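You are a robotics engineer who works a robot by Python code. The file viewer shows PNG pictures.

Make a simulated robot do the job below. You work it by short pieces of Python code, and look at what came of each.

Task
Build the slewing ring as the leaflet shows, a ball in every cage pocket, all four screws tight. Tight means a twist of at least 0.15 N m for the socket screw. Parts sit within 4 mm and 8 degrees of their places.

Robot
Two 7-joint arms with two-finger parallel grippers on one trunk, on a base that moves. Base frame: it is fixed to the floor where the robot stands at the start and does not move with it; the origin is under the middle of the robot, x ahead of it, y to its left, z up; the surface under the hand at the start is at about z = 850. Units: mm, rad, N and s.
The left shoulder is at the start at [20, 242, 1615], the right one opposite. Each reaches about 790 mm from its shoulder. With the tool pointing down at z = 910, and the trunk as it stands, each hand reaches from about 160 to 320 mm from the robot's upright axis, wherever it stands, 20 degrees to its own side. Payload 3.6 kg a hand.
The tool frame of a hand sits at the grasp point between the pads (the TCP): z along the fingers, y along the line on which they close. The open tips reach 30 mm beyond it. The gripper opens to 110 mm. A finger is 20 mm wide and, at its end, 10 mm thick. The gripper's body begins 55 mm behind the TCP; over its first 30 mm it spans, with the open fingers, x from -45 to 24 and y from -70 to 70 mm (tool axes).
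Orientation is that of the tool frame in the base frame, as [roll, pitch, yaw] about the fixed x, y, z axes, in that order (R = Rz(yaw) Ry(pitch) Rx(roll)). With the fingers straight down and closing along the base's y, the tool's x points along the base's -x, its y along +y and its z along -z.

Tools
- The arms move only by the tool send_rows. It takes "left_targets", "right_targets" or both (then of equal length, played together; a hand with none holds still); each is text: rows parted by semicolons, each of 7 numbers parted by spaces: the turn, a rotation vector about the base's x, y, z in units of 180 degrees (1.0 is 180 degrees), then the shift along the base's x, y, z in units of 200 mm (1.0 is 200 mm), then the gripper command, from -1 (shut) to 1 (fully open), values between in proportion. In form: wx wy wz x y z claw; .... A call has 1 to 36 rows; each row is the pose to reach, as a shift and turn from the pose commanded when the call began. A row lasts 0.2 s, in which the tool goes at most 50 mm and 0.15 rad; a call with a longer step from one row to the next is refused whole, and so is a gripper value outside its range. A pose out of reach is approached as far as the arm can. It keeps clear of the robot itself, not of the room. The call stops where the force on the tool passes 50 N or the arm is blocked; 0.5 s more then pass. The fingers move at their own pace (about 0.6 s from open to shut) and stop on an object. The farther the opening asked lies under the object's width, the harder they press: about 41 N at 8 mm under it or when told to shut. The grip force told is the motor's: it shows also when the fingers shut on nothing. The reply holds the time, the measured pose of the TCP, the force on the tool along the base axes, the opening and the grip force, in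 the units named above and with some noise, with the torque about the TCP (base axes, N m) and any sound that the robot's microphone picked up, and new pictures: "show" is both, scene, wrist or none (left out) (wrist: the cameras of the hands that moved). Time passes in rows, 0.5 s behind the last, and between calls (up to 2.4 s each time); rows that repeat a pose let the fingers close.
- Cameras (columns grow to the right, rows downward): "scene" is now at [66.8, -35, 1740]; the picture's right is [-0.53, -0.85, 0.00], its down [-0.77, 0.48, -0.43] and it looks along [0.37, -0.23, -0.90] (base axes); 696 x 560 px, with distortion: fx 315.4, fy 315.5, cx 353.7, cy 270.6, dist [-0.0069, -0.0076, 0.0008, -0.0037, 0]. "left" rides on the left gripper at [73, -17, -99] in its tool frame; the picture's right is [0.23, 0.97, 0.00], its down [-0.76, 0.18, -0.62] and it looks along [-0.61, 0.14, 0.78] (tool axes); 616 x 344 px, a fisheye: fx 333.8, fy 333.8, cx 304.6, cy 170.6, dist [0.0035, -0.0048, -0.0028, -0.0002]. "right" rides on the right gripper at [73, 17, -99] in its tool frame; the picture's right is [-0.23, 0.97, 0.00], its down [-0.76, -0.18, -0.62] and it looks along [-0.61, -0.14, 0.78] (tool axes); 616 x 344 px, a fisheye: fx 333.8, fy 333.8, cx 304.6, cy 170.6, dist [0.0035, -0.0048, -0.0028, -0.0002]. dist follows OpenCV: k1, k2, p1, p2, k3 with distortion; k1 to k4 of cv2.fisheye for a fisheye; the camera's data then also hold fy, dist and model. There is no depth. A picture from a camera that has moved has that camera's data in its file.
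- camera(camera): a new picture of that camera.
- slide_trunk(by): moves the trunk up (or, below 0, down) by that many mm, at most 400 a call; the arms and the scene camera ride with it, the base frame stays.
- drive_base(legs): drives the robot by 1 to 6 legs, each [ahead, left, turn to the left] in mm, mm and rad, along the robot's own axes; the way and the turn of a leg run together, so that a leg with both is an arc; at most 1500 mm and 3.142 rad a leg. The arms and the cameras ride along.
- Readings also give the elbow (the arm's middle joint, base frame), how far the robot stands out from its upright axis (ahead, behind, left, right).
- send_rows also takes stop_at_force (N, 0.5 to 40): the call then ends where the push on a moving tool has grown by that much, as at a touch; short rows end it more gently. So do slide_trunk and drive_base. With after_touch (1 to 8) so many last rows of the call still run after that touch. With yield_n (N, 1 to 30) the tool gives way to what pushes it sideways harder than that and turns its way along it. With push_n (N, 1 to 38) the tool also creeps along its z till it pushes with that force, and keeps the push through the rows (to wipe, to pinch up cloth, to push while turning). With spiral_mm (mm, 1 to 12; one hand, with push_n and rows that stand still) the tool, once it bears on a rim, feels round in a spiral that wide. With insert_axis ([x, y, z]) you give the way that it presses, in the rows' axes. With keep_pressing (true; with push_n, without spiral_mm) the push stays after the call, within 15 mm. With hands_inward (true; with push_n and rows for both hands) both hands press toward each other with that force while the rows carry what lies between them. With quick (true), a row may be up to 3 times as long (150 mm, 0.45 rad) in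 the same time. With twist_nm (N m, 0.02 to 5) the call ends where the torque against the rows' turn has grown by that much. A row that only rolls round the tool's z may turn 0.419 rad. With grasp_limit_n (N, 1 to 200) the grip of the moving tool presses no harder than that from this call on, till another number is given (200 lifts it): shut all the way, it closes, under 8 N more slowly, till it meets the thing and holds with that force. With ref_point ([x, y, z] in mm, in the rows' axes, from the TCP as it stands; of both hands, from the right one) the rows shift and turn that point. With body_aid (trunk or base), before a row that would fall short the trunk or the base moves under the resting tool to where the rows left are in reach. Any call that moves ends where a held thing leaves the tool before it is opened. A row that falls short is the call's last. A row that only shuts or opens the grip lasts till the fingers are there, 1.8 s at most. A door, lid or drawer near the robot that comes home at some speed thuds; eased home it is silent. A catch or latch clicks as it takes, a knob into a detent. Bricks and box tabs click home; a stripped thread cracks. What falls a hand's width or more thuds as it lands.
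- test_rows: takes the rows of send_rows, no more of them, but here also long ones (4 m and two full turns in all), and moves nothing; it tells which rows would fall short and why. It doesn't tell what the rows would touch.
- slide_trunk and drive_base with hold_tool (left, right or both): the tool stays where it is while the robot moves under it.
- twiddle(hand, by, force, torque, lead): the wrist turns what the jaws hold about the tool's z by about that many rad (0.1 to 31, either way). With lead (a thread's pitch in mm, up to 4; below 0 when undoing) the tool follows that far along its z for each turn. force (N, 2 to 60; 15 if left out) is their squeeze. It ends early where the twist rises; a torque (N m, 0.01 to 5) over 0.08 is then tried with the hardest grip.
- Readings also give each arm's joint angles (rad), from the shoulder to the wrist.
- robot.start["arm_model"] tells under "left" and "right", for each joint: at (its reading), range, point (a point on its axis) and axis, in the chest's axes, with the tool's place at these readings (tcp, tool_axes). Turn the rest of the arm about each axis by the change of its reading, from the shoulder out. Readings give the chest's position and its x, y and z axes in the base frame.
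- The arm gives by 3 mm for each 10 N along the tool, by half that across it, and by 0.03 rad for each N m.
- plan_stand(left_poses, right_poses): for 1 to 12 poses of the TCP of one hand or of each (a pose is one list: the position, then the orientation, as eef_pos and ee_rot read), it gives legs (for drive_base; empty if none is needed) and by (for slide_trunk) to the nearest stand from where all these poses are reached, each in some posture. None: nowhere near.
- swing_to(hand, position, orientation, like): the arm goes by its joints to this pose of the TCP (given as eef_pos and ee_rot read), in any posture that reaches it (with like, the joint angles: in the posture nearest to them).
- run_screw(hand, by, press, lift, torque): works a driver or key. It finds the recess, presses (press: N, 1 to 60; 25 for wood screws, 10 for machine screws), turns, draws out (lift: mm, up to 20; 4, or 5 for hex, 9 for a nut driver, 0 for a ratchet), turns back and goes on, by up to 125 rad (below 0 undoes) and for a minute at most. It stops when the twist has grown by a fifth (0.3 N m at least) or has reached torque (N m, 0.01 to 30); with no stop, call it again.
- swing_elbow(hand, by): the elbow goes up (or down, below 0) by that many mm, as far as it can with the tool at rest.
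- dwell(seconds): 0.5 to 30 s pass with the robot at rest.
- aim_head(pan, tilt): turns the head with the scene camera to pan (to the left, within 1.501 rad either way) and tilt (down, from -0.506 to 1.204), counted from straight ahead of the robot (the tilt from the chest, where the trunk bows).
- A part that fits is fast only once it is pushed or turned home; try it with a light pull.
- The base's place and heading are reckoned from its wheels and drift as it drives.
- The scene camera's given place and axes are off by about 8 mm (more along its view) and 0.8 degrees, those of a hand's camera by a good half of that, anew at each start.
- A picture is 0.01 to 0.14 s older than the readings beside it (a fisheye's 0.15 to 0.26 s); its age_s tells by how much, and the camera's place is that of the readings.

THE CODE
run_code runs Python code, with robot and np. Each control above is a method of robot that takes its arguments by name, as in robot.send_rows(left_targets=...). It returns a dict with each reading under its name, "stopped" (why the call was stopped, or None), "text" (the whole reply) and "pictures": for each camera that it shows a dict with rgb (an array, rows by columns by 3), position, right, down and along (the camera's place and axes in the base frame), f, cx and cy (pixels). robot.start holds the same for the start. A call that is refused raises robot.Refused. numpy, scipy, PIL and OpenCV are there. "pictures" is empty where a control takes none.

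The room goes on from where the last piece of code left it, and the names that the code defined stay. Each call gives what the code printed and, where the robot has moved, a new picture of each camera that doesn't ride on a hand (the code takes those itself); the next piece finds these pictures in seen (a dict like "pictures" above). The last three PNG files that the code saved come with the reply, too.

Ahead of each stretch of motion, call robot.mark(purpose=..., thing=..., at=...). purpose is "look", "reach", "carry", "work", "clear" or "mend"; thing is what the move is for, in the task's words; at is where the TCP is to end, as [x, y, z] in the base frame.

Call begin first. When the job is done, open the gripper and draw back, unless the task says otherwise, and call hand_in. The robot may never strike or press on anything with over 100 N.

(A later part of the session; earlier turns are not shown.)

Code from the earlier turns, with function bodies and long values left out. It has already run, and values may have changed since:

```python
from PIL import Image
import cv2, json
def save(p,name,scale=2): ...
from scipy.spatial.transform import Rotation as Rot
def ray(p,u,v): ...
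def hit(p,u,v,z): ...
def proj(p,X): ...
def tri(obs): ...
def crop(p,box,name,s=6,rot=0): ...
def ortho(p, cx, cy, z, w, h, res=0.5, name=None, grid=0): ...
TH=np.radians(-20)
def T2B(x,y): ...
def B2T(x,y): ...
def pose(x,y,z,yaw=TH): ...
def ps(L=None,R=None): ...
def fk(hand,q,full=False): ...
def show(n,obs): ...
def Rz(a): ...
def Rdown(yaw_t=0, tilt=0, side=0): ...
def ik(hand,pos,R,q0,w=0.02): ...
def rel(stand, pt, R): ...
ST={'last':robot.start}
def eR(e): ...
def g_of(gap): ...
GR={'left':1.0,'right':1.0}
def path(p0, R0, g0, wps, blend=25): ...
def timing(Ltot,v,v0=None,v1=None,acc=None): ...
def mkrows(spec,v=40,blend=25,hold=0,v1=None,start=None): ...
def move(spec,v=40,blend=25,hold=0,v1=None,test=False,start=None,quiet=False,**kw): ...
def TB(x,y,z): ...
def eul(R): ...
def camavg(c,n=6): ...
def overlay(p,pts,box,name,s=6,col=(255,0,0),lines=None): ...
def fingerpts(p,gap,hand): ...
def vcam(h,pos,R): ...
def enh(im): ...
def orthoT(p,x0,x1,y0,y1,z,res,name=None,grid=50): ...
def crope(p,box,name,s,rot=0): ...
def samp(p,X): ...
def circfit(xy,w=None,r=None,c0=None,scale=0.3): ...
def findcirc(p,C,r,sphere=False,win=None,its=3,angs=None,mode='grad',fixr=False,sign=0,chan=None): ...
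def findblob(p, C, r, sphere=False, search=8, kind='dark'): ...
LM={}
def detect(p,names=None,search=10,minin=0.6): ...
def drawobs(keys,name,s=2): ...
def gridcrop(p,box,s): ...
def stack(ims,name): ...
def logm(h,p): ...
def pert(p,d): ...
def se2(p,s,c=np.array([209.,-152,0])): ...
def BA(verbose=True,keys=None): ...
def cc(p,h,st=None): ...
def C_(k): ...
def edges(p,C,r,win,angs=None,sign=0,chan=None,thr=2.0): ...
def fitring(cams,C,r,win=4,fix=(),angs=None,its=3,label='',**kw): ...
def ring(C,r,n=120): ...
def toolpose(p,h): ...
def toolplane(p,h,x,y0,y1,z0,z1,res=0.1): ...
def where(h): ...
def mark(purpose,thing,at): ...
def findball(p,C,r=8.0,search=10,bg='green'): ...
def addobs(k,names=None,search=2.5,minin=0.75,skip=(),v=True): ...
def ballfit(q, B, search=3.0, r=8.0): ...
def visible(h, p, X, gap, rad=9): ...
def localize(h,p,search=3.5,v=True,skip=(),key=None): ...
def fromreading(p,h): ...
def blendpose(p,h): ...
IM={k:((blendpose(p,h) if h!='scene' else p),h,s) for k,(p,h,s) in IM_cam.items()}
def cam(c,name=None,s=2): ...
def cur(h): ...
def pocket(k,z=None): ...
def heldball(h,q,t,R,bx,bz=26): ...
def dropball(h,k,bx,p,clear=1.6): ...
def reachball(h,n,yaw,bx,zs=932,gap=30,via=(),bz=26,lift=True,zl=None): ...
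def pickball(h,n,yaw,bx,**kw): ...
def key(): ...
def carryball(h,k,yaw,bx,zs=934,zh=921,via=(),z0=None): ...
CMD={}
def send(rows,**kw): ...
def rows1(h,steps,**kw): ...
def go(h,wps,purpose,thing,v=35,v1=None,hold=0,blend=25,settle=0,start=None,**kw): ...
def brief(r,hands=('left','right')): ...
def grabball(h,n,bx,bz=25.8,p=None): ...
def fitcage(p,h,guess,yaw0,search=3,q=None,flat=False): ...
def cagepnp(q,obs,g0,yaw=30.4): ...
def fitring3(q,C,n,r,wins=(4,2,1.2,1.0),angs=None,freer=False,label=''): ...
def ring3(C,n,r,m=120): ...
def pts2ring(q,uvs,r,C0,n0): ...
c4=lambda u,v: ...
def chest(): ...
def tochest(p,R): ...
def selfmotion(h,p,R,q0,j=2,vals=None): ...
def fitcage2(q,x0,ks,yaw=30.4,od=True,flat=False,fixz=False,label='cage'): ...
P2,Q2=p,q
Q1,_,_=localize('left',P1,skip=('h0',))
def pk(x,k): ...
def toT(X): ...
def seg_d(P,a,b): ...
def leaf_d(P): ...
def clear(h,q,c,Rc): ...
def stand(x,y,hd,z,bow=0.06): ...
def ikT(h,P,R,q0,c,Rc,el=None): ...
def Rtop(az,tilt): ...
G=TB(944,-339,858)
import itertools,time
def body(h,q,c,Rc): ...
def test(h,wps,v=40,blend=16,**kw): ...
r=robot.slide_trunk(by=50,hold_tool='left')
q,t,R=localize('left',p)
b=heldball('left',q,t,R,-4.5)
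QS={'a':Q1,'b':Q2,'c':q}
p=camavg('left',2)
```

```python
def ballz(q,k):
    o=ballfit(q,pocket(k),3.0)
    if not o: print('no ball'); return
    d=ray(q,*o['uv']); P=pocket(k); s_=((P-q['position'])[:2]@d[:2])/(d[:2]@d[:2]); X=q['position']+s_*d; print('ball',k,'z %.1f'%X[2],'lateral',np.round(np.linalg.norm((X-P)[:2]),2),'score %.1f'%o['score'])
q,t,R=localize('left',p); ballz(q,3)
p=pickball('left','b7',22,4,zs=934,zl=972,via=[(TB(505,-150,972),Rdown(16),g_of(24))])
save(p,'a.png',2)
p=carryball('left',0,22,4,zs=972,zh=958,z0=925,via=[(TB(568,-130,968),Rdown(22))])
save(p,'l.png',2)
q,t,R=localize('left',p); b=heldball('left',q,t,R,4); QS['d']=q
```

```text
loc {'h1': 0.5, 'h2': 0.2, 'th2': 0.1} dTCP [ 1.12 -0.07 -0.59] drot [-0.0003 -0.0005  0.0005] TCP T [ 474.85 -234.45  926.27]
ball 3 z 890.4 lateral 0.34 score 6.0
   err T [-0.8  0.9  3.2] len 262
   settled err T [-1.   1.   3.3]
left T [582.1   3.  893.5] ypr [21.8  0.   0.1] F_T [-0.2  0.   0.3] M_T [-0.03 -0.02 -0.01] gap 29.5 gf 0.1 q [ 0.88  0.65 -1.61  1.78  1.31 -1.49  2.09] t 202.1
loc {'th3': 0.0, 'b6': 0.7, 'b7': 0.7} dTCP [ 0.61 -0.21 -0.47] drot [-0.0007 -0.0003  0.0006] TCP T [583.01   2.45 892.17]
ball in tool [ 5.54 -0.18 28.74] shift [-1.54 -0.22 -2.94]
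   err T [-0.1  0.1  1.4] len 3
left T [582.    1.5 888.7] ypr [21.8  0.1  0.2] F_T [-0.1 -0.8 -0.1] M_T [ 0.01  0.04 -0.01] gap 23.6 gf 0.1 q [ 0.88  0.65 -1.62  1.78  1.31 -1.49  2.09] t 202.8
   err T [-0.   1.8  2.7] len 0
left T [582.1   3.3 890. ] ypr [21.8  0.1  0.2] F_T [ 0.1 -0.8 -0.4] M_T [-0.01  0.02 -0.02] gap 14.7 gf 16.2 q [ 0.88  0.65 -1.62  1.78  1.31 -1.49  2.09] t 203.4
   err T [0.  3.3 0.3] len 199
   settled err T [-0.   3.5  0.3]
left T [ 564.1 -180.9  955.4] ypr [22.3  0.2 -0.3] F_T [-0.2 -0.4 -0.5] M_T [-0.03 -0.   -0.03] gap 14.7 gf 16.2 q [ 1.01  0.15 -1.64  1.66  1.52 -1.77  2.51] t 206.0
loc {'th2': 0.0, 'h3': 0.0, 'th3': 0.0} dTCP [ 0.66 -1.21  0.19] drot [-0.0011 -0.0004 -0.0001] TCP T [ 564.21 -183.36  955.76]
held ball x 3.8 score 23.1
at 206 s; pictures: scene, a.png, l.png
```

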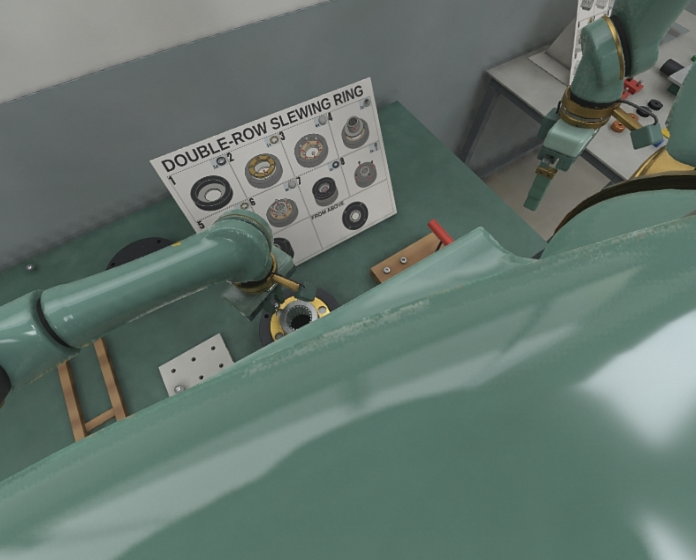

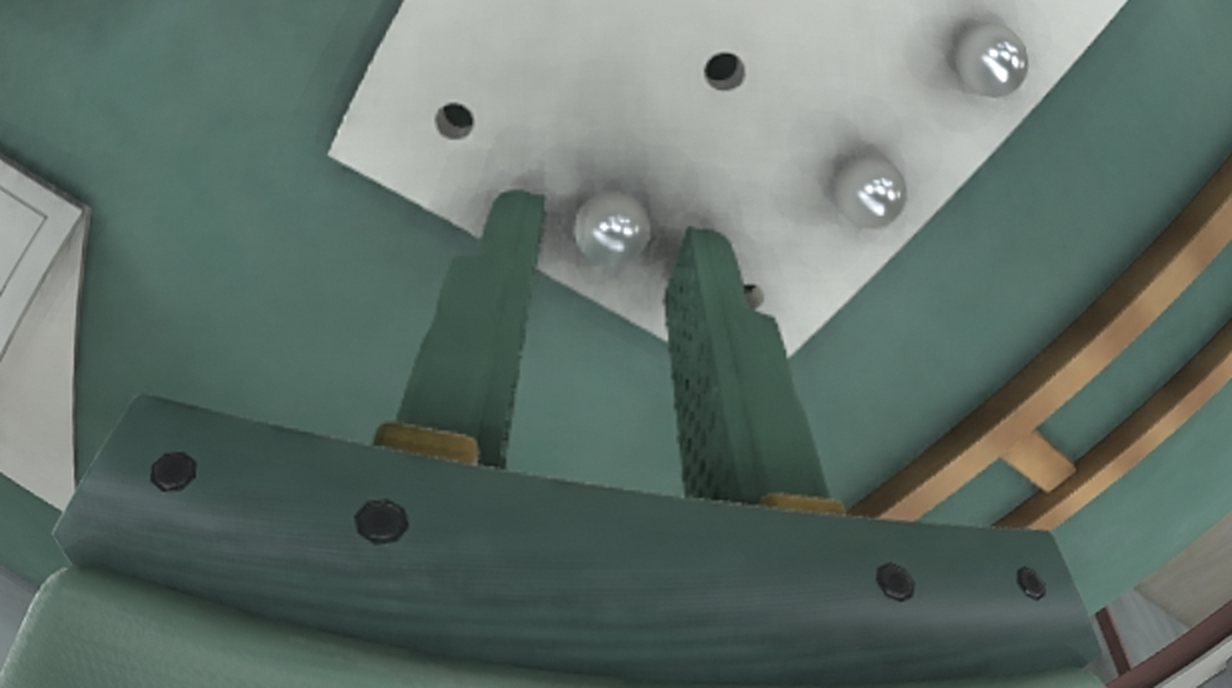

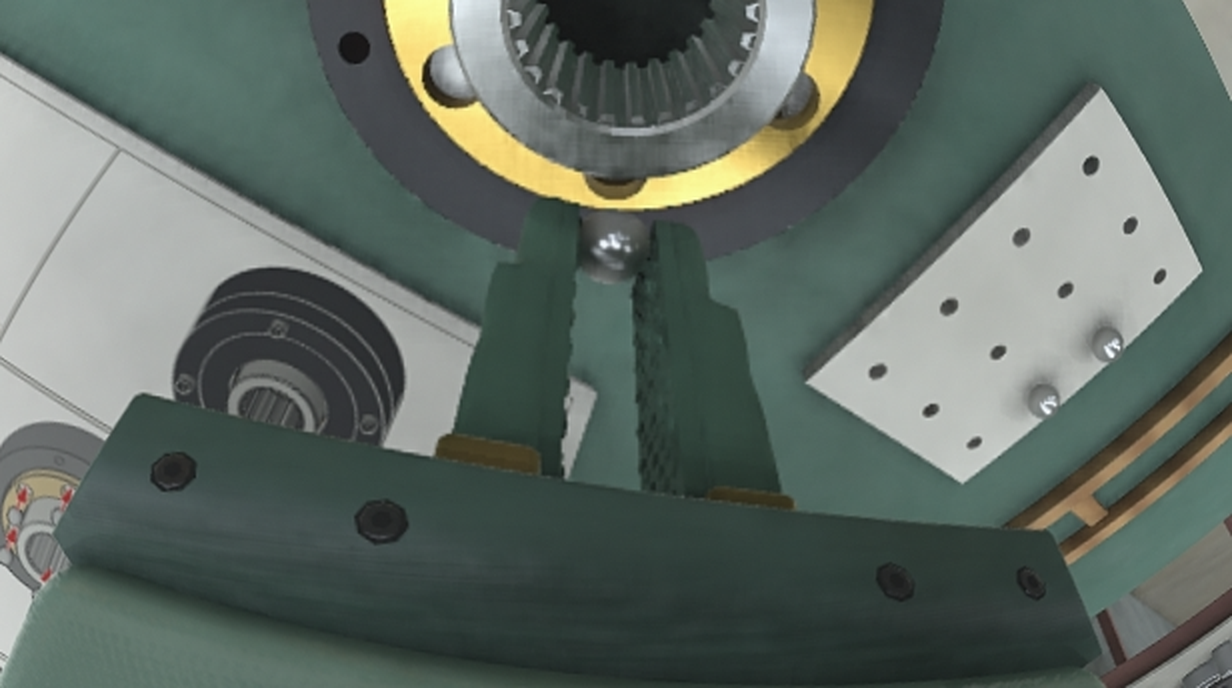

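```python
dropball('left',0,4,p,clear=4)
p=camavg('left',2); save(p,'a.png',2)
p=pickball('left','b3',-28,-4,zs=934,zl=966,via=[(TB(552,-130,966),Rdown(10),g_of(24))])
p=carryball('left',2,-28,-4,zs=966,zh=956,z0=925,via=[(TB(478,-130,964),Rdown(-28))])
save(p,'l.png',2)
q,t,R=localize('left',p); b=heldball('left',q,t,R,-4); QS['e']=q
```

```text
loc {'th2': 0.0, 'h3': 0.0, 'th3': 0.0} dTCP [ 0.66 -1.21  0.19] drot [-0.0011 -0.0004 -0.0001] TCP T [ 564.21 -183.36  955.76]
held ball x 3.8 score 23.1
shift T [-0.33  0.77] -30.8
   err T [1.2 1.7 0.3] len 31
left T [ 565.  -181.8  924.7] ypr [22.3  0.2 -0.3] F_T [1.  0.2 0.1] M_T [-0.02 -0.02 -0.01] gap 14.7 gf 16.7 q [ 0.96  0.14 -1.66  1.58  1.44 -1.7   2.44] t 207.9
   err T [ 1.3  1.4 -0.1] len 0
left T [ 565.1 -182.1  924.3] ypr [22.3  0.3 -0.3] F_T [ 0.2 -0.2 -0.3] M_T [-0.04 -0.01 -0.01] gap 20.4 gf 0.1 q [ 0.96  0.13 -1.66  1.58  1.44 -1.7   2.44] t 208.6
   err T [ 1.8  0.9 -0.4] len 237
   settled err T [ 2.   1.  -0.2]
left T [495.9  41.4 891.8] ypr [-28.   -0.1   0. ] F_T [-0.1  0.6 -0.1] M_T [ 0.01 -0.03  0.02] gap 30.2 gf 0.1 q [ 0.83  0.84 -1.76  2.06  1.12 -1.44  1.38] t 211.7
loc {'th1': 0.2, 'th2': 0.0, 'b3': 0.9, 'b6': 0.2} dTCP [-0.56 -0.99  0.37] drot [-0.0004  0.0005  0.0005] TCP T [495.14  40.52 892.12]
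ball in tool [-2.57  0.39 28.68] shift [-0.66  1.32 -2.89]
   err T [1.3 0.7 0.5] len 3
left T [494.5  41.9 889.6] ypr [-28.   -0.1   0. ] F_T [ 0.  -0.1 -0.1] M_T [-0.01 -0.01  0.  ] gap 23.3 gf 0.1 q [ 0.83  0.84 -1.76  2.06  1.11 -1.44  1.38] t 212.4
   err T [1.5 0.7 0.2] len 0
left T [494.7  41.8 889.3] ypr [-28.   -0.1   0. ] F_T [ 1.2  0.2 -0.6] M_T [-0.    0.03  0.01] gap 14.5 gf 16.4 q [ 0.83  0.84 -1.76  2.06  1.11 -1.44  1.38] t 213.0
   err T [0.  0.5 2.7] len 237
   settled err T [-0.1  0.6  2.7]
left T [ 472.8 -185.3  957.9] ypr [-28.   -0.1   0. ] F_T [-0.2 -1.   0.1] M_T [-0.01  0.01 -0.03] gap 14.5 gf 16.0 q [ 0.96  0.13 -1.76  1.89  1.47 -1.87  1.95] t 215.9
loc {'h1': 0.2, 'th1': 0.1, 'h2': 0.2, 'th2': 0.0, 'th3': 0.3} dTCP [ 0.15 -0.68 -1.31] drot [-0.0003 -0.0005 -0.0008] TCP T [ 472.34 -185.38  956.33]
held ball x -3.8 score 23.8
at 216 s; pictures: scene, a.png, l.png
```

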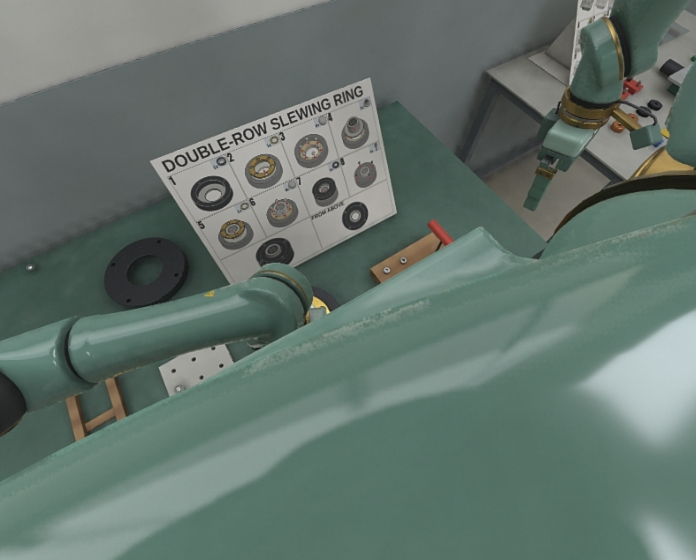

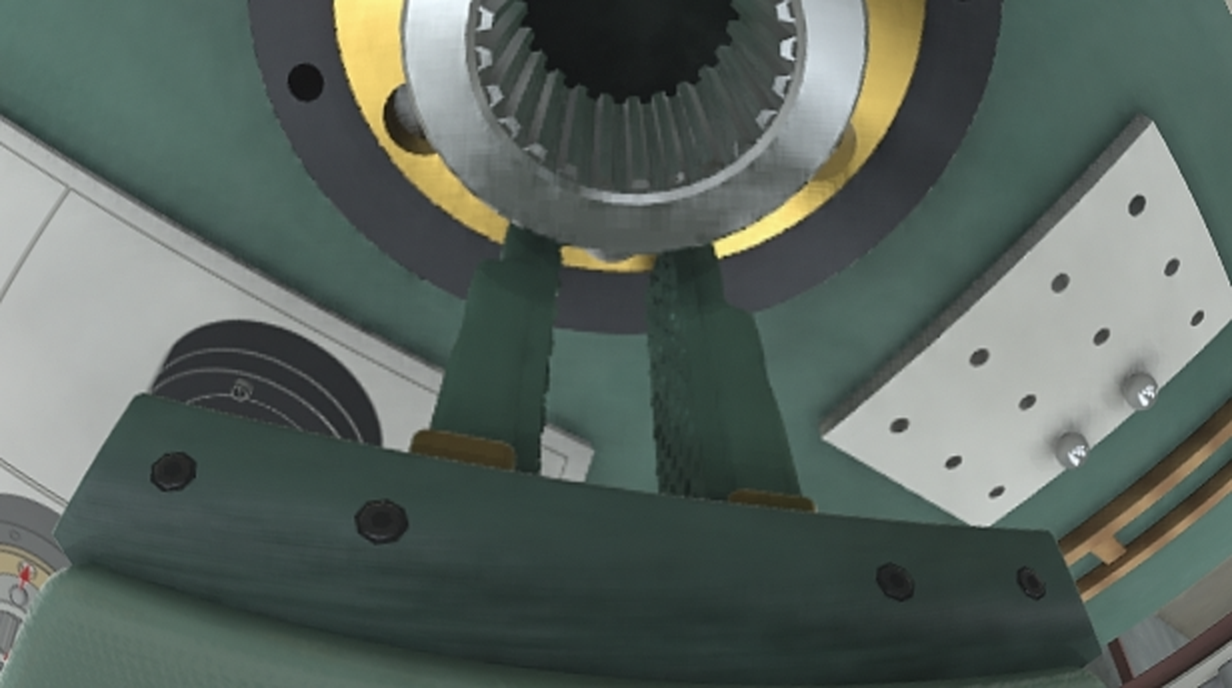

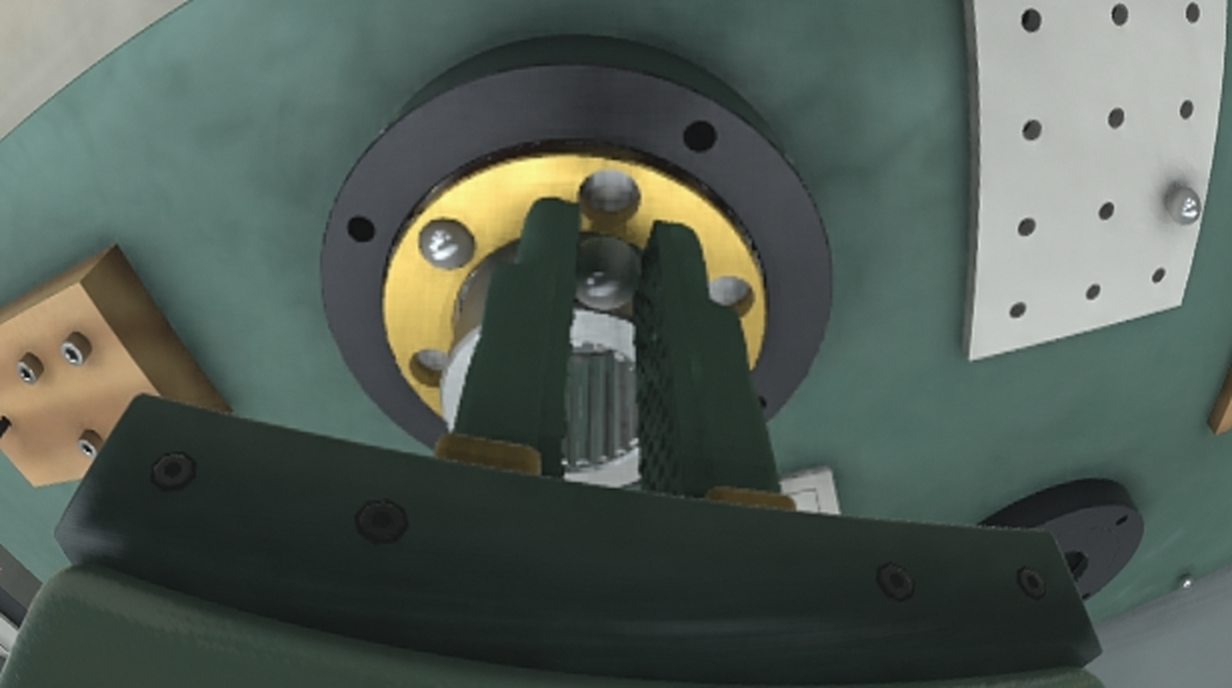

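```python
dropball('left',2,-4,p,clear=4)
p=camavg('left',2); save(p,'a.png',2)
p=pickball('left','b6',-76,-4,zs=934,zl=964,via=[(TB(488,-130,964),Rdown(-40),g_of(24))])
p=carryball('left',1,-76,-4,zs=966,zh=956,z0=925,via=[(TB(520,-110,962),Rdown(-76))])
p=camavg('left',5); save(p,'l.png',2)
q,t,R=localize('left',p); b=heldball('left',q,t,R,-4); QS['f']=q
```

```text
loc {'h1': 0.2, 'th1': 0.1, 'h2': 0.2, 'th2': 0.0, 'th3': 0.3} dTCP [ 0.15 -0.68 -1.31] drot [-0.0003 -0.0005 -0.0008] TCP T [ 472.34 -185.38  956.33]
held ball x -3.8 score 23.8
shift T [1.49 0.66] -31.3
   err T [-0.1  0.7  0.4] len 31
left T [ 474.3 -184.5  924.3] ypr [-28.   -0.1   0.2] F_T [-0.2 -0.2 -0.1] M_T [-0.01 -0.    0.03] gap 14.5 gf 16.9 q [ 0.89  0.13 -1.78  1.8   1.37 -1.8   1.86] t 217.7
   err T [0.1 0.5 0.2] len 0
left T [ 474.5 -184.7  924.1] ypr [-28.2   0.    0. ] F_T [-0.5  1.1  0.4] M_T [-0.04  0.02 -0.02] gap 20.5 gf 0.0 q [ 0.89  0.13 -1.78  1.8   1.37 -1.8   1.86] t 218.7
   err T [1.6 1.1 2.9] len 238
   settled err T [1.5 1.  3. ]
left T [538.7  43.7 894.6] ypr [-75.8   0.1   0. ] F_T [-0.2  0.6  0.4] M_T [-0.    0.01 -0.01] gap 30.5 gf 0.1 q [ 0.92  0.8  -1.75  1.96  1.22 -1.4   0.44] t 222.0
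loc {'th1': 0.1, 'cap1': 0.1, 'th2': 0.3} dTCP [ 0.51 -1.2  -0.56] drot [ 0.0002 -0.0008 -0.0001] TCP T [539.38  43.12 894.71]
ball in tool [-2.7  -2.6  31.25] shift [-2.45  1.56 -5.45]
   err T [-0.6  1.1  0.8] len 6
left T [534.5  44.2 887. ] ypr [-75.8   0.1   0. ] F_T [ 0.8 -1.   0.5] M_T [-0.02  0.    0.02] gap 23.5 gf 0.0 q [ 0.9   0.8  -1.75  1.95  1.2  -1.38  0.43] t 222.8
   err T [-0.4  1.2  0.8] len 0
left T [534.7  44.3 887. ] ypr [-75.8   0.   -0. ] F_T [-0.7 -0.1  1.7] M_T [ 0.01 -0.03  0.  ] gap 14.5 gf 16.1 q [ 0.9   0.8  -1.75  1.95  1.2  -1.38  0.43] t 223.4
   err T [-0.   0.6  1.7] len 215
   settled err T [0.1 0.3 1.2]
left T [ 517.4 -159.7  956.1] ypr [-75.7  -0.1  -0. ] F_T [-0.   0.6 -0.3] M_T [0.02 0.02 0.02] gap 14.5 gf 16.3 q [ 1.03  0.22 -1.74  1.86  1.49 -1.77  0.96] t 226.2
loc {'h0': 0.1, 'h1': 0.1, 'h2': 0.3} dTCP [ 0.19 -0.41 -1.18] drot [ 0.0004 -0.0005  0.0008] TCP T [ 517.53 -159.13  955.41]
held ball x -5.8 score 22.5
at 226 s; pictures: scene, a.png, l.png
```

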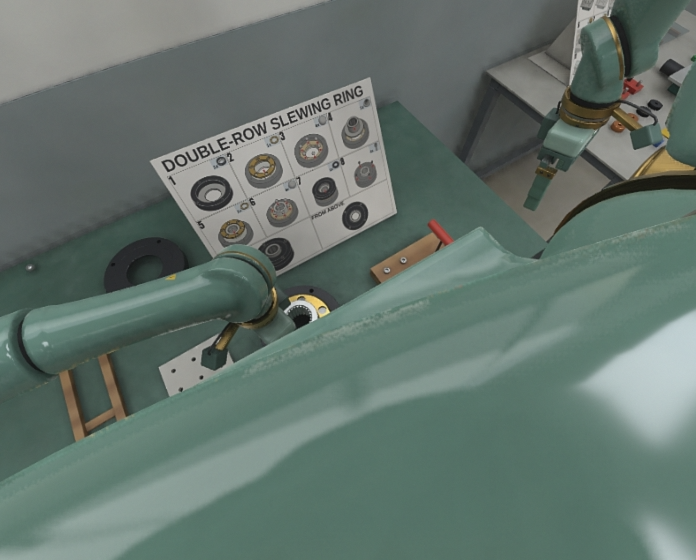

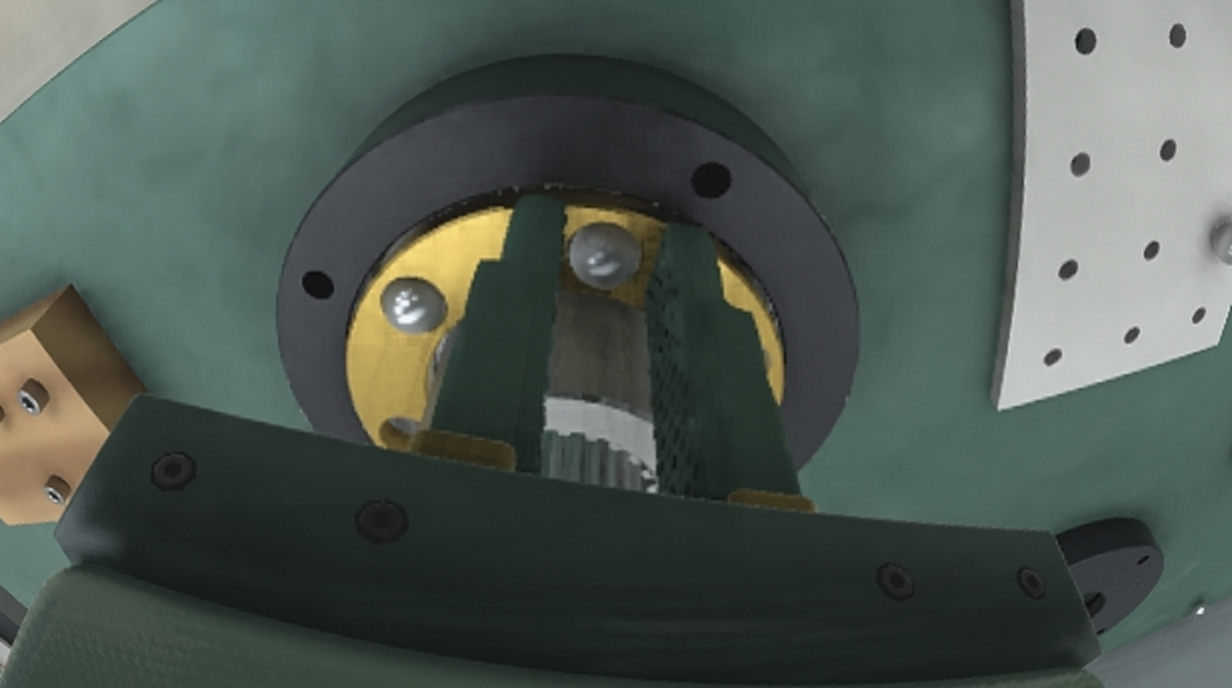

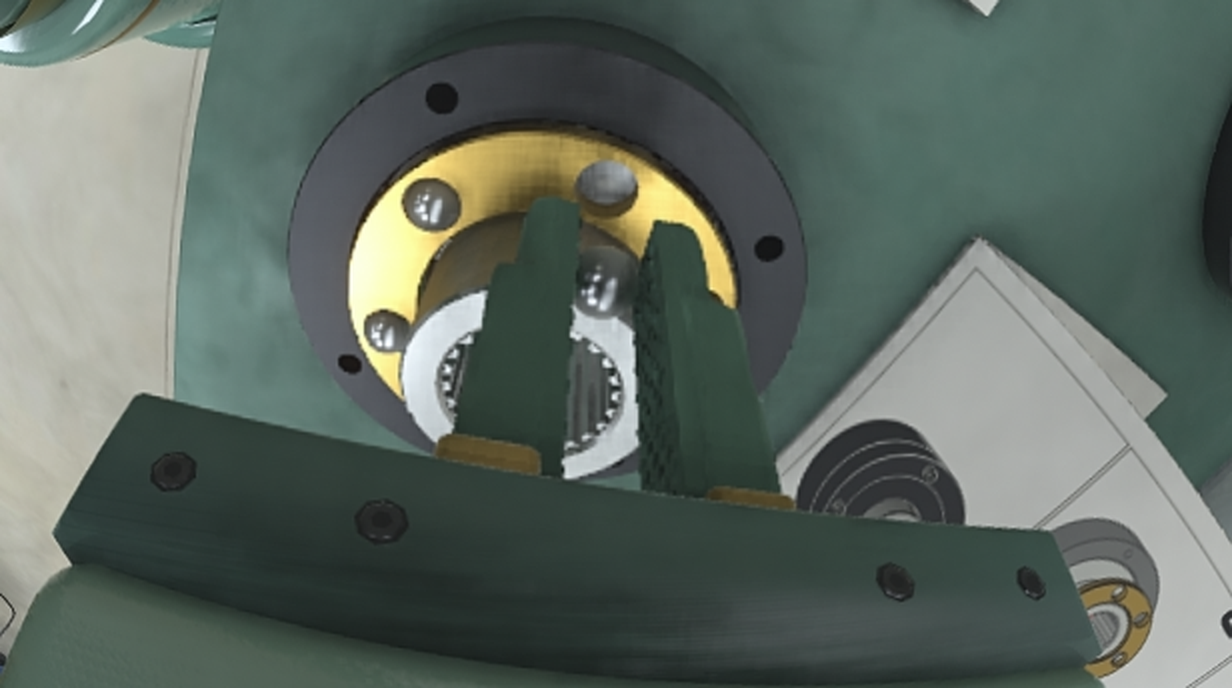

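```python
def dropball(h,k,bx,p,clear=4,bz=26):
    q,t,R=localize(h,p); b=heldball(h,q,t,R,bx,bz); P_=pocket(k)
    d=P_-(t+R@b); d[2]=P_[2]+clear+30-t[2]; print('shift T',np.round(B2T(*d[:2]),2),round(d[2],1))
    assert np.linalg.norm(d[:2])<7 and abs(b[0]-bx)<3.5
    g=(GR[h]+1)*55; n=max(3,int(np.ceil(-d[2]/5)))
    st=[(*(d[:2]*min(1,(i+1)/1.5)),d[2]*(i+1)/n,g) for i in range(n)]
    mark('carry','ball',t+d); r=rows1(h,st,stop_at_force=5)
    z=r[h+'_eef_pos'][2]
    if z>P_[2]+30+clear+3.5: raise RuntimeError('stopped high')
    mark('clear','ball',r[h+'_eef_pos']); rows1(h,[(0,0,0,20.5),(0,0,0,20.5)])
dropball('left',1,-4,p,clear=3.5,bz=24)
p=camavg('left',2); save(p,'l.png',2)
s=camavg('scene',4); QS['s1']=cc(s,'scene')
print(ST['last']['text'])
```

```text
loc {'h0': 0.1, 'h1': 0.1, 'h2': 0.3} dTCP [ 0.19 -0.41 -1.18] drot [ 0.0004 -0.0005  0.0008] TCP T [ 517.53 -159.13  955.41]
held ball x -5.0 score 22.9
shift T [-0.65  2.64] -30.9
   err T [0.3 0.6 0.6] len 31
left T [ 517.  -156.7  924.6] ypr [-75.7  -0.1  -0. ] F_T [ 0.5 -0.4 -0.9] M_T [ 0.01 -0.03  0.03] gap 14.5 gf 15.5 q [ 0.97  0.22 -1.76  1.78  1.4  -1.7   0.89] t 227.9
   err T [0.6 0.6 0.4] len 0
left T [ 517.3 -156.7  924.4] ypr [-75.7  -0.1  -0.1] F_T [ 0.3 -0.4  0.1] M_T [-0.01  0.02  0.  ] gap 20.6 gf 0.1 q [ 0.96  0.22 -1.76  1.78  1.4  -1.7   0.89] t 228.7
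clock: 228.7
left_eef_pos: [432.5, -324.2, 924.4]
left_ee_rot: [-3.139, 0.002, 1.471]
left_wrist_force: [0.1, -0.5, 0.1]
left_mean force: [-0.25, -0.1, 0.08]
left_moment: [0.0, 0.02, 0.0]
left_finger_gap: 20.6
left_grasp_force: 0.1
left_joint angles: [0.965, 0.216, -1.761, 1.782, 1.403, -1.705, 0.888]
left_elbow: [540.2, -65.2, 1176.3]
right_eef_pos: [192.6, -792.0, 1102.2]
right_ee_rot: [-3.137, -0.175, 3.051]
right_wrist_force: [-0.1, 0.5, -0.5]
right_mean force: [0.23, -0.01, 0.0]
right_moment: [0.02, -0.01, -0.01]
right_finger_gap: 109.9
right_grasp_force: 0.1
right_joint angles: [-0.56, 2.56, -0.742, 2.089, -0.469, 0.382, 2.225]
right_elbow: [204.4, -696.8, 1561.6]
left joints allow a turn about the tool's z of: [3.84, -2.094]
trunk travel left (down, up): [-481.0, 282.0]
robot x, y, heading: [178.4, -226.9, -0.362]
stands out: [351.0, 295.0, 336.0, 595.0]
chest position: [192.5, -232.1, 1366.9]
chest axes: [[0.9349, -0.3531, -0.0346], [0.3533, 0.9355, 0.0002], [0.0323, -0.0124, 0.9994]]
head pan, tilt: [-0.555, 1.122]
at 229 s; pictures: scene, l.png
```

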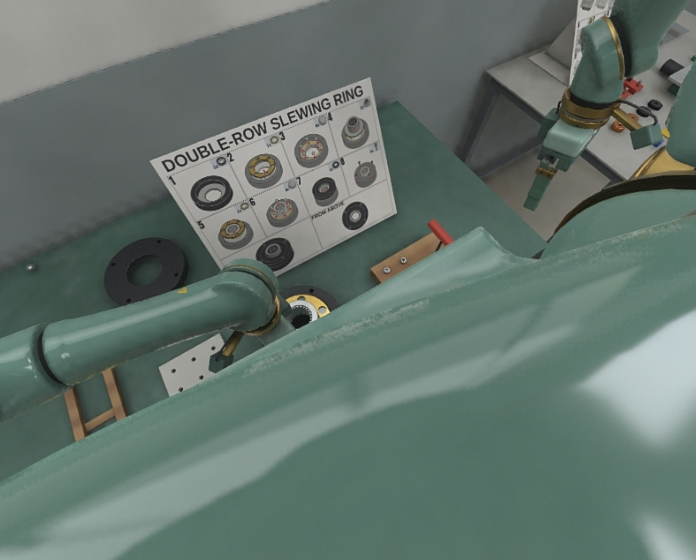

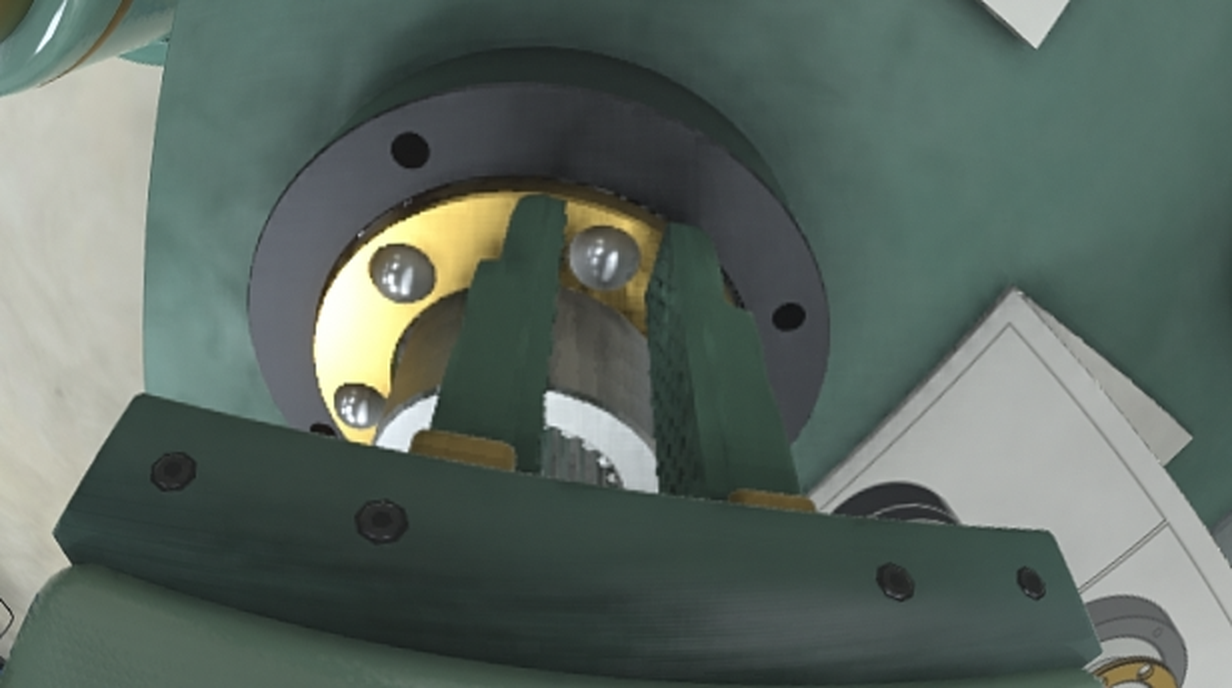

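```python
q,t,R=localize('left',p); QS['g']=q
a=overlay(QS['f'],None,(0,0,160,90),None,5); b=overlay(q,None,(0,0,160,90),None,5); Image.fromarray(np.concatenate([a,b],0)).save('o.png')
ims=[]
for k in ['L0','R0','L1','R1','L2','R5']:
    pp=IM[k][0]; im=np.clip(pp['rgb'],0,255).astype(np.uint8).copy(); cv2.putText(im,k,(5,20),0,0.7,(255,0,0),2); ims.append(im)
Image.fromarray(np.concatenate([np.concatenate(ims[i:i+2],1) for i in (0,2,4)],0)).save('a.png')
def PS(P,R): return [float(x) for x in P]+eul(R)
def standT(legs,by):
    x,y,h=ST['last']['robot x, y, heading']; 
    for a,l,t_ in legs:
        if abs(t_)<1e-6: dx,dy=a,l
        else: dx=(a*np.sin(t_)-l*(1-np.cos(t_)))/t_; dy=(a*(1-np.cos(t_))+l*np.sin(t_))/t_
        x+=dx*np.cos(h)-dy*np.sin(h); y+=dx*np.sin(h)+dy*np.cos(h); h+=t_
    return np.round(B2T(x,y)),round(np.degrees(h-TH),1),round(ST['last']['chest position'][2]+by)
def ask(L=None,R=None):
    kw={}
    if L: kw['left_poses']=L
    if R: kw['right_poses']=R
    r=robot.plan_stand(**kw)
    if r.get('legs') is None: print('none',r['text'][:100])
    else: print(r['legs'],r['by'],standT(r['legs'],r['by'] or 0))
F=LM['bF'][0]; RG=Rdown(-76,42); RF=Rdown(15,25)
pG=PS(G-RG@[5,0,26],RG); pF=PS(F-RF@[4,0,26],RF); p4=PS(pocket(4)+[0,0,34],Rdown(-88)); p5=PS(pocket(5)+[0,0,34],Rdown(-28))
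ask([pG]); ask([pF]); ask([pG,pF]); ask([pG,pF,p4,p5])
for az,tl in [(-90,42),(-100,42),(-90,60),(-110,60),(-120,70)]:
    R_=Rdown(az,tl); print(az,tl,end=' '); ask([PS(G-R_@[5,0,26],R_)])
```

```text
loc {'h0': 0.0, 'h1': 0.0} dTCP [-0.37 -0.33 -0.25] drot [-0.0001  0.0001 -0.0005] TCP T [ 516.93 -156.77  924.45]
[[0.0, 0.0, -1.047]] -200.0 (array([ 245., -152.]), np.float64(-60.7), 1167)
[] -400.0 (array([ 245., -152.]), np.float64(-0.7), 967)
[[0.0, 75.0, 0.0], [0.0, 0.0, -1.047]] -200.0 (array([246., -77.]), np.float64(-60.7), 1167)
[[0.0, 0.0, -0.524]] -200.0 (array([ 245., -152.]), np.float64(-30.8), 1167)
-90 42 [[0.0, 0.0, -1.047]] -200.0 (array([ 245., -152.]), np.float64(-60.7), 1167)
-100 42 [[0.0, -75.0, 0.0], [0.0, 0.0, -1.047]] -200.0 (array([ 244., -227.]), np.float64(-60.7), 1167)
-90 60 [[0.0, 0.0, -1.047]] -200.0 (array([ 245., -152.]), np.float64(-60.7), 1167)
-110 60 [[0.0, 0.0, -1.047]] -200.0 (array([ 245., -152.]), np.float64(-60.7), 1167)
-120 70 none legs: None
by: None
at 229 s; pictures: scene, o.png, a.png
```

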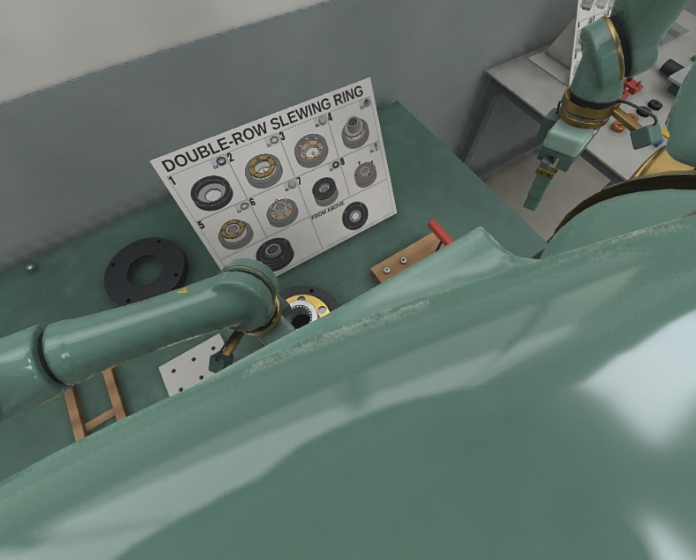

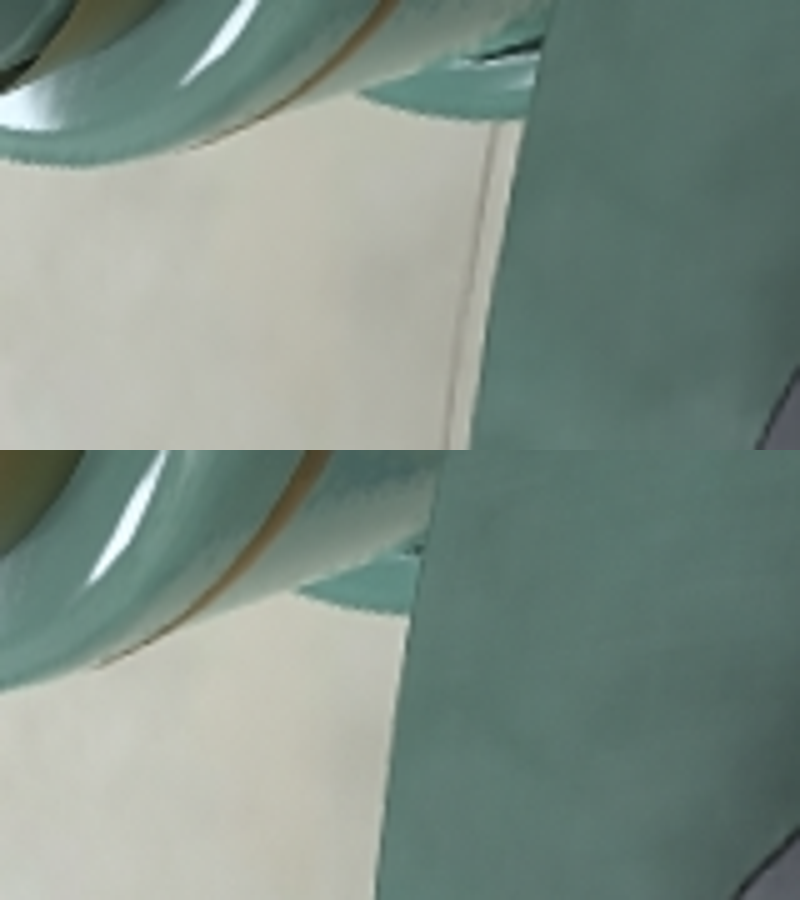

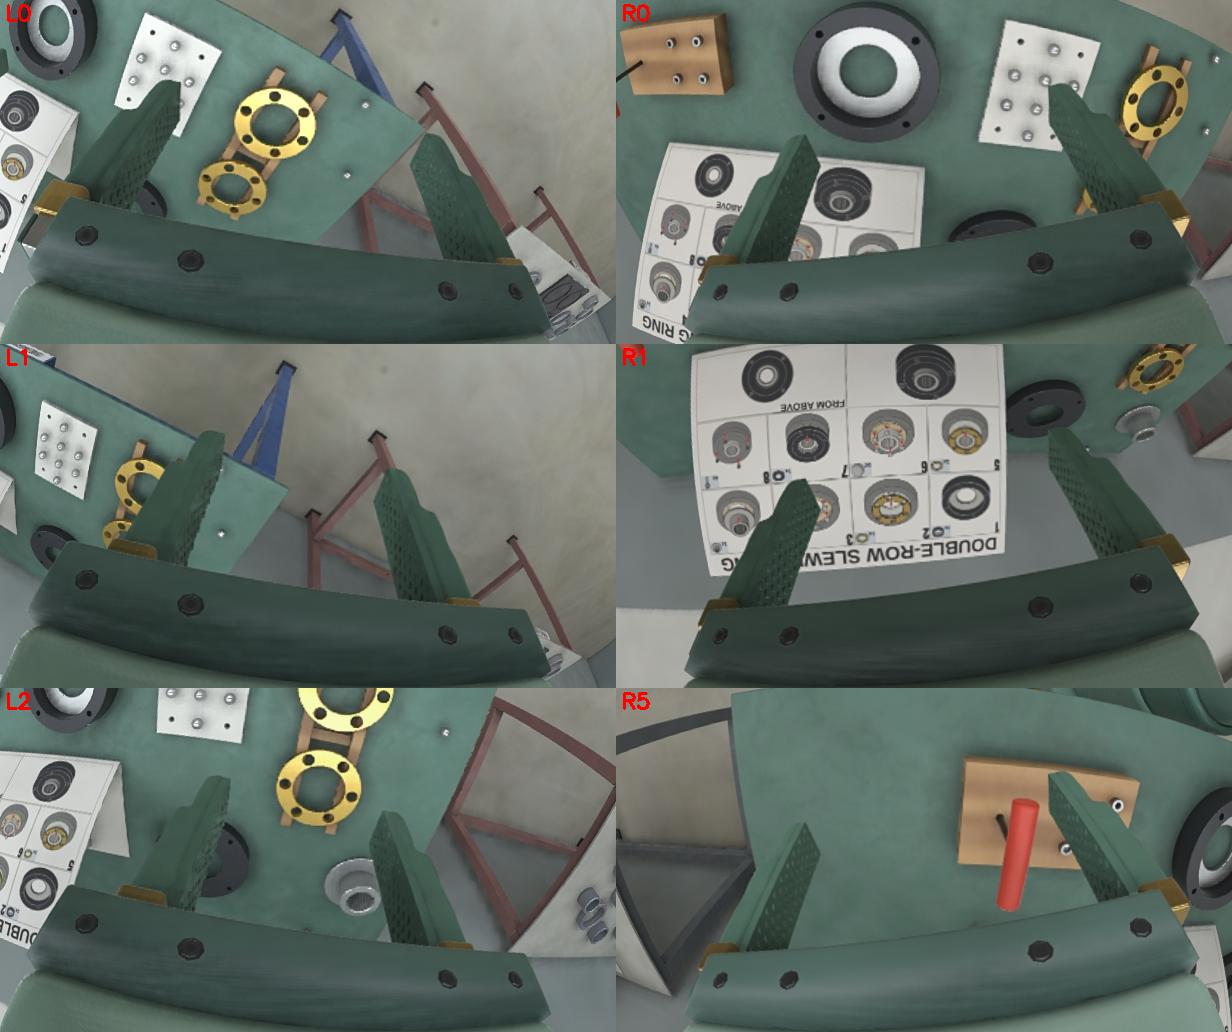

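```python
def stand(x,y,hd,z):
    bow=max(0,(1444-z)*0.00045); off=max(0,15+(1367-z)*0.15)
    Rc=Rz(TH+np.radians(hd))@Rot.from_euler('y',bow).as_matrix(); return np.r_[T2B(x,y),z]+Rz(TH+np.radians(hd))@[off,0,0],Rc
t0=time.time()
for y,hd,z in itertools.product([-152,-110,-70],[-42,-52,-62],[1130,1200]):
    c,Rc=stand(245,y,hd,z); best=[]
    for az,tilt in [(-77,42)]:
        R=Rdown(az,tilt); P=G-R@[5,0,26]
        for el in (1000,1060,1120):
            qq,e=ikT('left',P,R,np.array([1.1,0.8,-1.3,1.0,1.5,-0.8,0.]),c,Rc,el)
            if e>0.005: continue
            cl=clear('left',qq,c,Rc); E=toT(c+Rc@fk('left',qq,True)[2][3])
            best.append((round(cl['fore'][0]),round(E[2]),qq))
    o=[]
    for nm,P,R,q0 in [('F',F-Rdown(18,30)@[4,0,26],Rdown(18,30),[1.3,1.3,-1.5,1.2,1.5,-1.0,1.2]),('p5',pocket(5)+[0,0,70],Rdown(-30),[1.1,.2,-1.5,2.,1.7,-2.0,2.]),('p4',pocket(4)+[0,0,70],Rdown(-88),[1.1,.2,-1.5,2.,1.7,-2.0,1.2])]:
        qq,e=ikT('left',P,R,np.array(q0),c,Rc); o.append('%s %s q4 %.2f'%(nm,'ok' if e<0.005 else 'NO',qq[3]))
    print((y,hd,z),'sh',np.round(toT(c+Rc@[20,242,0])),[b[:2] for b in best],np.round(best[1][2],2) if len(best)>1 else '',o)
print(time.time()-t0)
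```

```text
(-152, -42, 1130) sh [ 459.  -19. 1127.] [(32, 1000), (36, 1060), (23, 1120)] [ 1.32  0.99 -1.32  1.38  1.84 -0.88 -0.12] ['F ok q4 1.56', 'p5 NO q4 2.46', 'p4 NO q4 2.46']
(-152, -42, 1200) sh [ 451.  -12. 1198.] [(5, 1000), (18, 1060), (14, 1120)] [ 0.97  0.81 -0.91  1.19  1.69 -0.95 -0.26] ['F ok q4 1.45', 'p5 NO q4 2.46', 'p4 ok q4 2.45']
(-152, -52, 1130) sh [ 479.  -58. 1127.] [(34, 1000), (39, 1060), (29, 1120)] [ 0.95  1.27 -0.95  1.55  1.8  -0.87 -0.08] ['F ok q4 1.55', 'p5 NO q4 2.46', 'p4 NO q4 2.46']
(-152, -52, 1200) sh [ 473.  -50. 1198.] [(16, 1000), (25, 1060), (22, 1120)] [ 0.61  1.04 -0.58  1.39  1.66 -0.93 -0.2 ] ['F ok q4 1.45', 'p5 NO q4 2.46', 'p4 NO q4 2.46']
(-152, -62, 1130) sh [ 492. -101. 1127.] [(31, 1105), (31, 1105), (27, 1121)] [ 2.36  1.64 -2.52  1.67  1.91 -0.66 -0.18] ['F ok q4 1.47', 'p5 NO q4 2.46', 'p4 NO q4 2.46']
(-152, -62, 1200) sh [ 487.  -91. 1198.] [(17, 1000), (25, 1060), (22, 1120)] [-0.    1.12  0.04  1.53  1.67 -0.93 -0.21] ['F ok q4 1.38', 'p5 NO q4 2.46', 'p4 NO q4 2.46']
(-110, -42, 1130) sh [ 459.   23. 1127.] [(33, 1000), (39, 1060), (26, 1120)] [ 1.38  0.87 -1.37  1.27  1.82 -0.87 -0.09] ['F ok q4 1.66', 'p5 ok q4 2.39', 'p4 ok q4 2.34']
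(-110, -42, 1200) sh [ 451.   30. 1198.] [(2, 1000), (19, 1060), (15, 1120)] [ 1.04  0.7  -0.96  1.07  1.66 -0.95 -0.26] ['F ok q4 1.55', 'p5 ok q4 2.34', 'p4 ok q4 2.30']
(-110, -52, 1130) sh [ 479.  -16. 1127.] [(36, 1000), (40, 1060), (34, 1120)] [ 1.15  1.17 -1.14  1.48  1.76 -0.86 -0.02] ['F ok q4 1.66', 'p5 NO q4 2.46', 'p4 NO q4 2.46']
(-110, -52, 1200) sh [ 473.   -8. 1198.] [(20, 1000), (30, 1060), (26, 1120)] [ 0.78  0.97 -0.74  1.31  1.63 -0.92 -0.16] ['F ok q4 1.56', 'p5 NO q4 2.46', 'p4 ok q4 2.45']
(-110, -62, 1130) sh [ 492.  -59. 1127.] [(37, 1000), (40, 1060), (35, 1119)] [ 0.27  1.36 -0.26  1.62  1.75 -0.86 -0.02] ['F ok q4 1.60', 'p5 NO q4 2.46', 'p4 NO q4 2.46']
(-110, -62, 1200) sh [ 487.  -49. 1198.] [(24, 1000), (33, 1060), (29, 1120)] [ 0.26  1.11 -0.21  1.46  1.62 -0.91 -0.14] ['F ok q4 1.51', 'p5 NO q4 2.46', 'p4 NO q4 2.46']
(-70, -42, 1130) sh [ 459.   63. 1127.] [(32, 1000), (39, 1060), (25, 1120)] [ 1.42  0.74 -1.4   1.15  1.83 -0.87 -0.09] ['F ok q4 1.73', 'p5 ok q4 2.24', 'p4 ok q4 2.19']
(-70, -42, 1200) sh [ 451.   70. 1198.] [(-23, 1005), (16, 1060), (12, 1120)] [ 1.1   0.56 -0.94  0.92  1.62 -0.97 -0.28] ['F ok q4 1.61', 'p5 ok q4 2.20', 'p4 ok q4 2.15']
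(-70, -52, 1130) sh [ 479.   24. 1127.] [(38, 1000), (41, 1060), (37, 1120)] [ 1.27  1.06 -1.25  1.38  1.74 -0.85  0.01] ['F ok q4 1.75', 'p5 ok q4 2.41', 'p4 ok q4 2.35']
(-70, -52, 1200) sh [ 473.   32. 1198.] [(20, 1000), (32, 1060), (28, 1120)] [ 0.91  0.87 -0.84  1.2   1.6  -0.91 -0.14] ['F ok q4 1.64', 'p5 ok q4 2.36', 'p4 ok q4 2.31']
(-70, -62, 1130) sh [ 492.  -19. 1127.] [(38, 1000), (42, 1060), (40, 1120)] [ 0.75  1.32 -0.73  1.54  1.71 -0.85  0.04] ['F ok q4 1.71', 'p5 NO q4 2.46', 'p4 NO q4 2.46']
(-70, -62, 1200) sh [ 487.   -9. 1198.] [(28, 1000), (38, 1060), (34, 1120)] [ 0.49  1.08 -0.43  1.38  1.58 -0.9  -0.09] ['F ok q4 1.62', 'p5 NO q4 2.46', 'p4 ok q4 2.46']
36.76473832130432
at 229 s; pictures: none, as the robot has not moved
```

```python
sw=[]
for u in np.linspace(0,1,12):
    a=np.radians(-48*u); ax=np.array([245,-152+92*u]); v=np.array([207,-527]); w=ax+[v[0]*np.cos(a)-v[1]*np.sin(a),v[0]*np.sin(a)+v[1]*np.cos(a)]
    sw+=[TB(*w,870),TB(*w,0)]
sw=np.array(sw); ims=[]
for k in ['S1','S2','S4','S5']:
    pp=IM[k][0]; ok=((sw-pp['position'])@pp['along'])>0.3*np.linalg.norm(sw-pp['position'],axis=1); ims.append(overlay(pp,sw[ok] if ok.any() else None,(0,0,696,560),None,1))
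pp=robot.start['pictures']['scene']; ims.append(np.array(pp['rgb'],np.uint8)); ims.append(np.zeros_like(ims[0]))
Image.fromarray(np.concatenate([np.concatenate(ims[i:i+2],1) for i in (0,2,4)],0)).save('a.png')
```

```text
at 229 s; pictures: a.png
```

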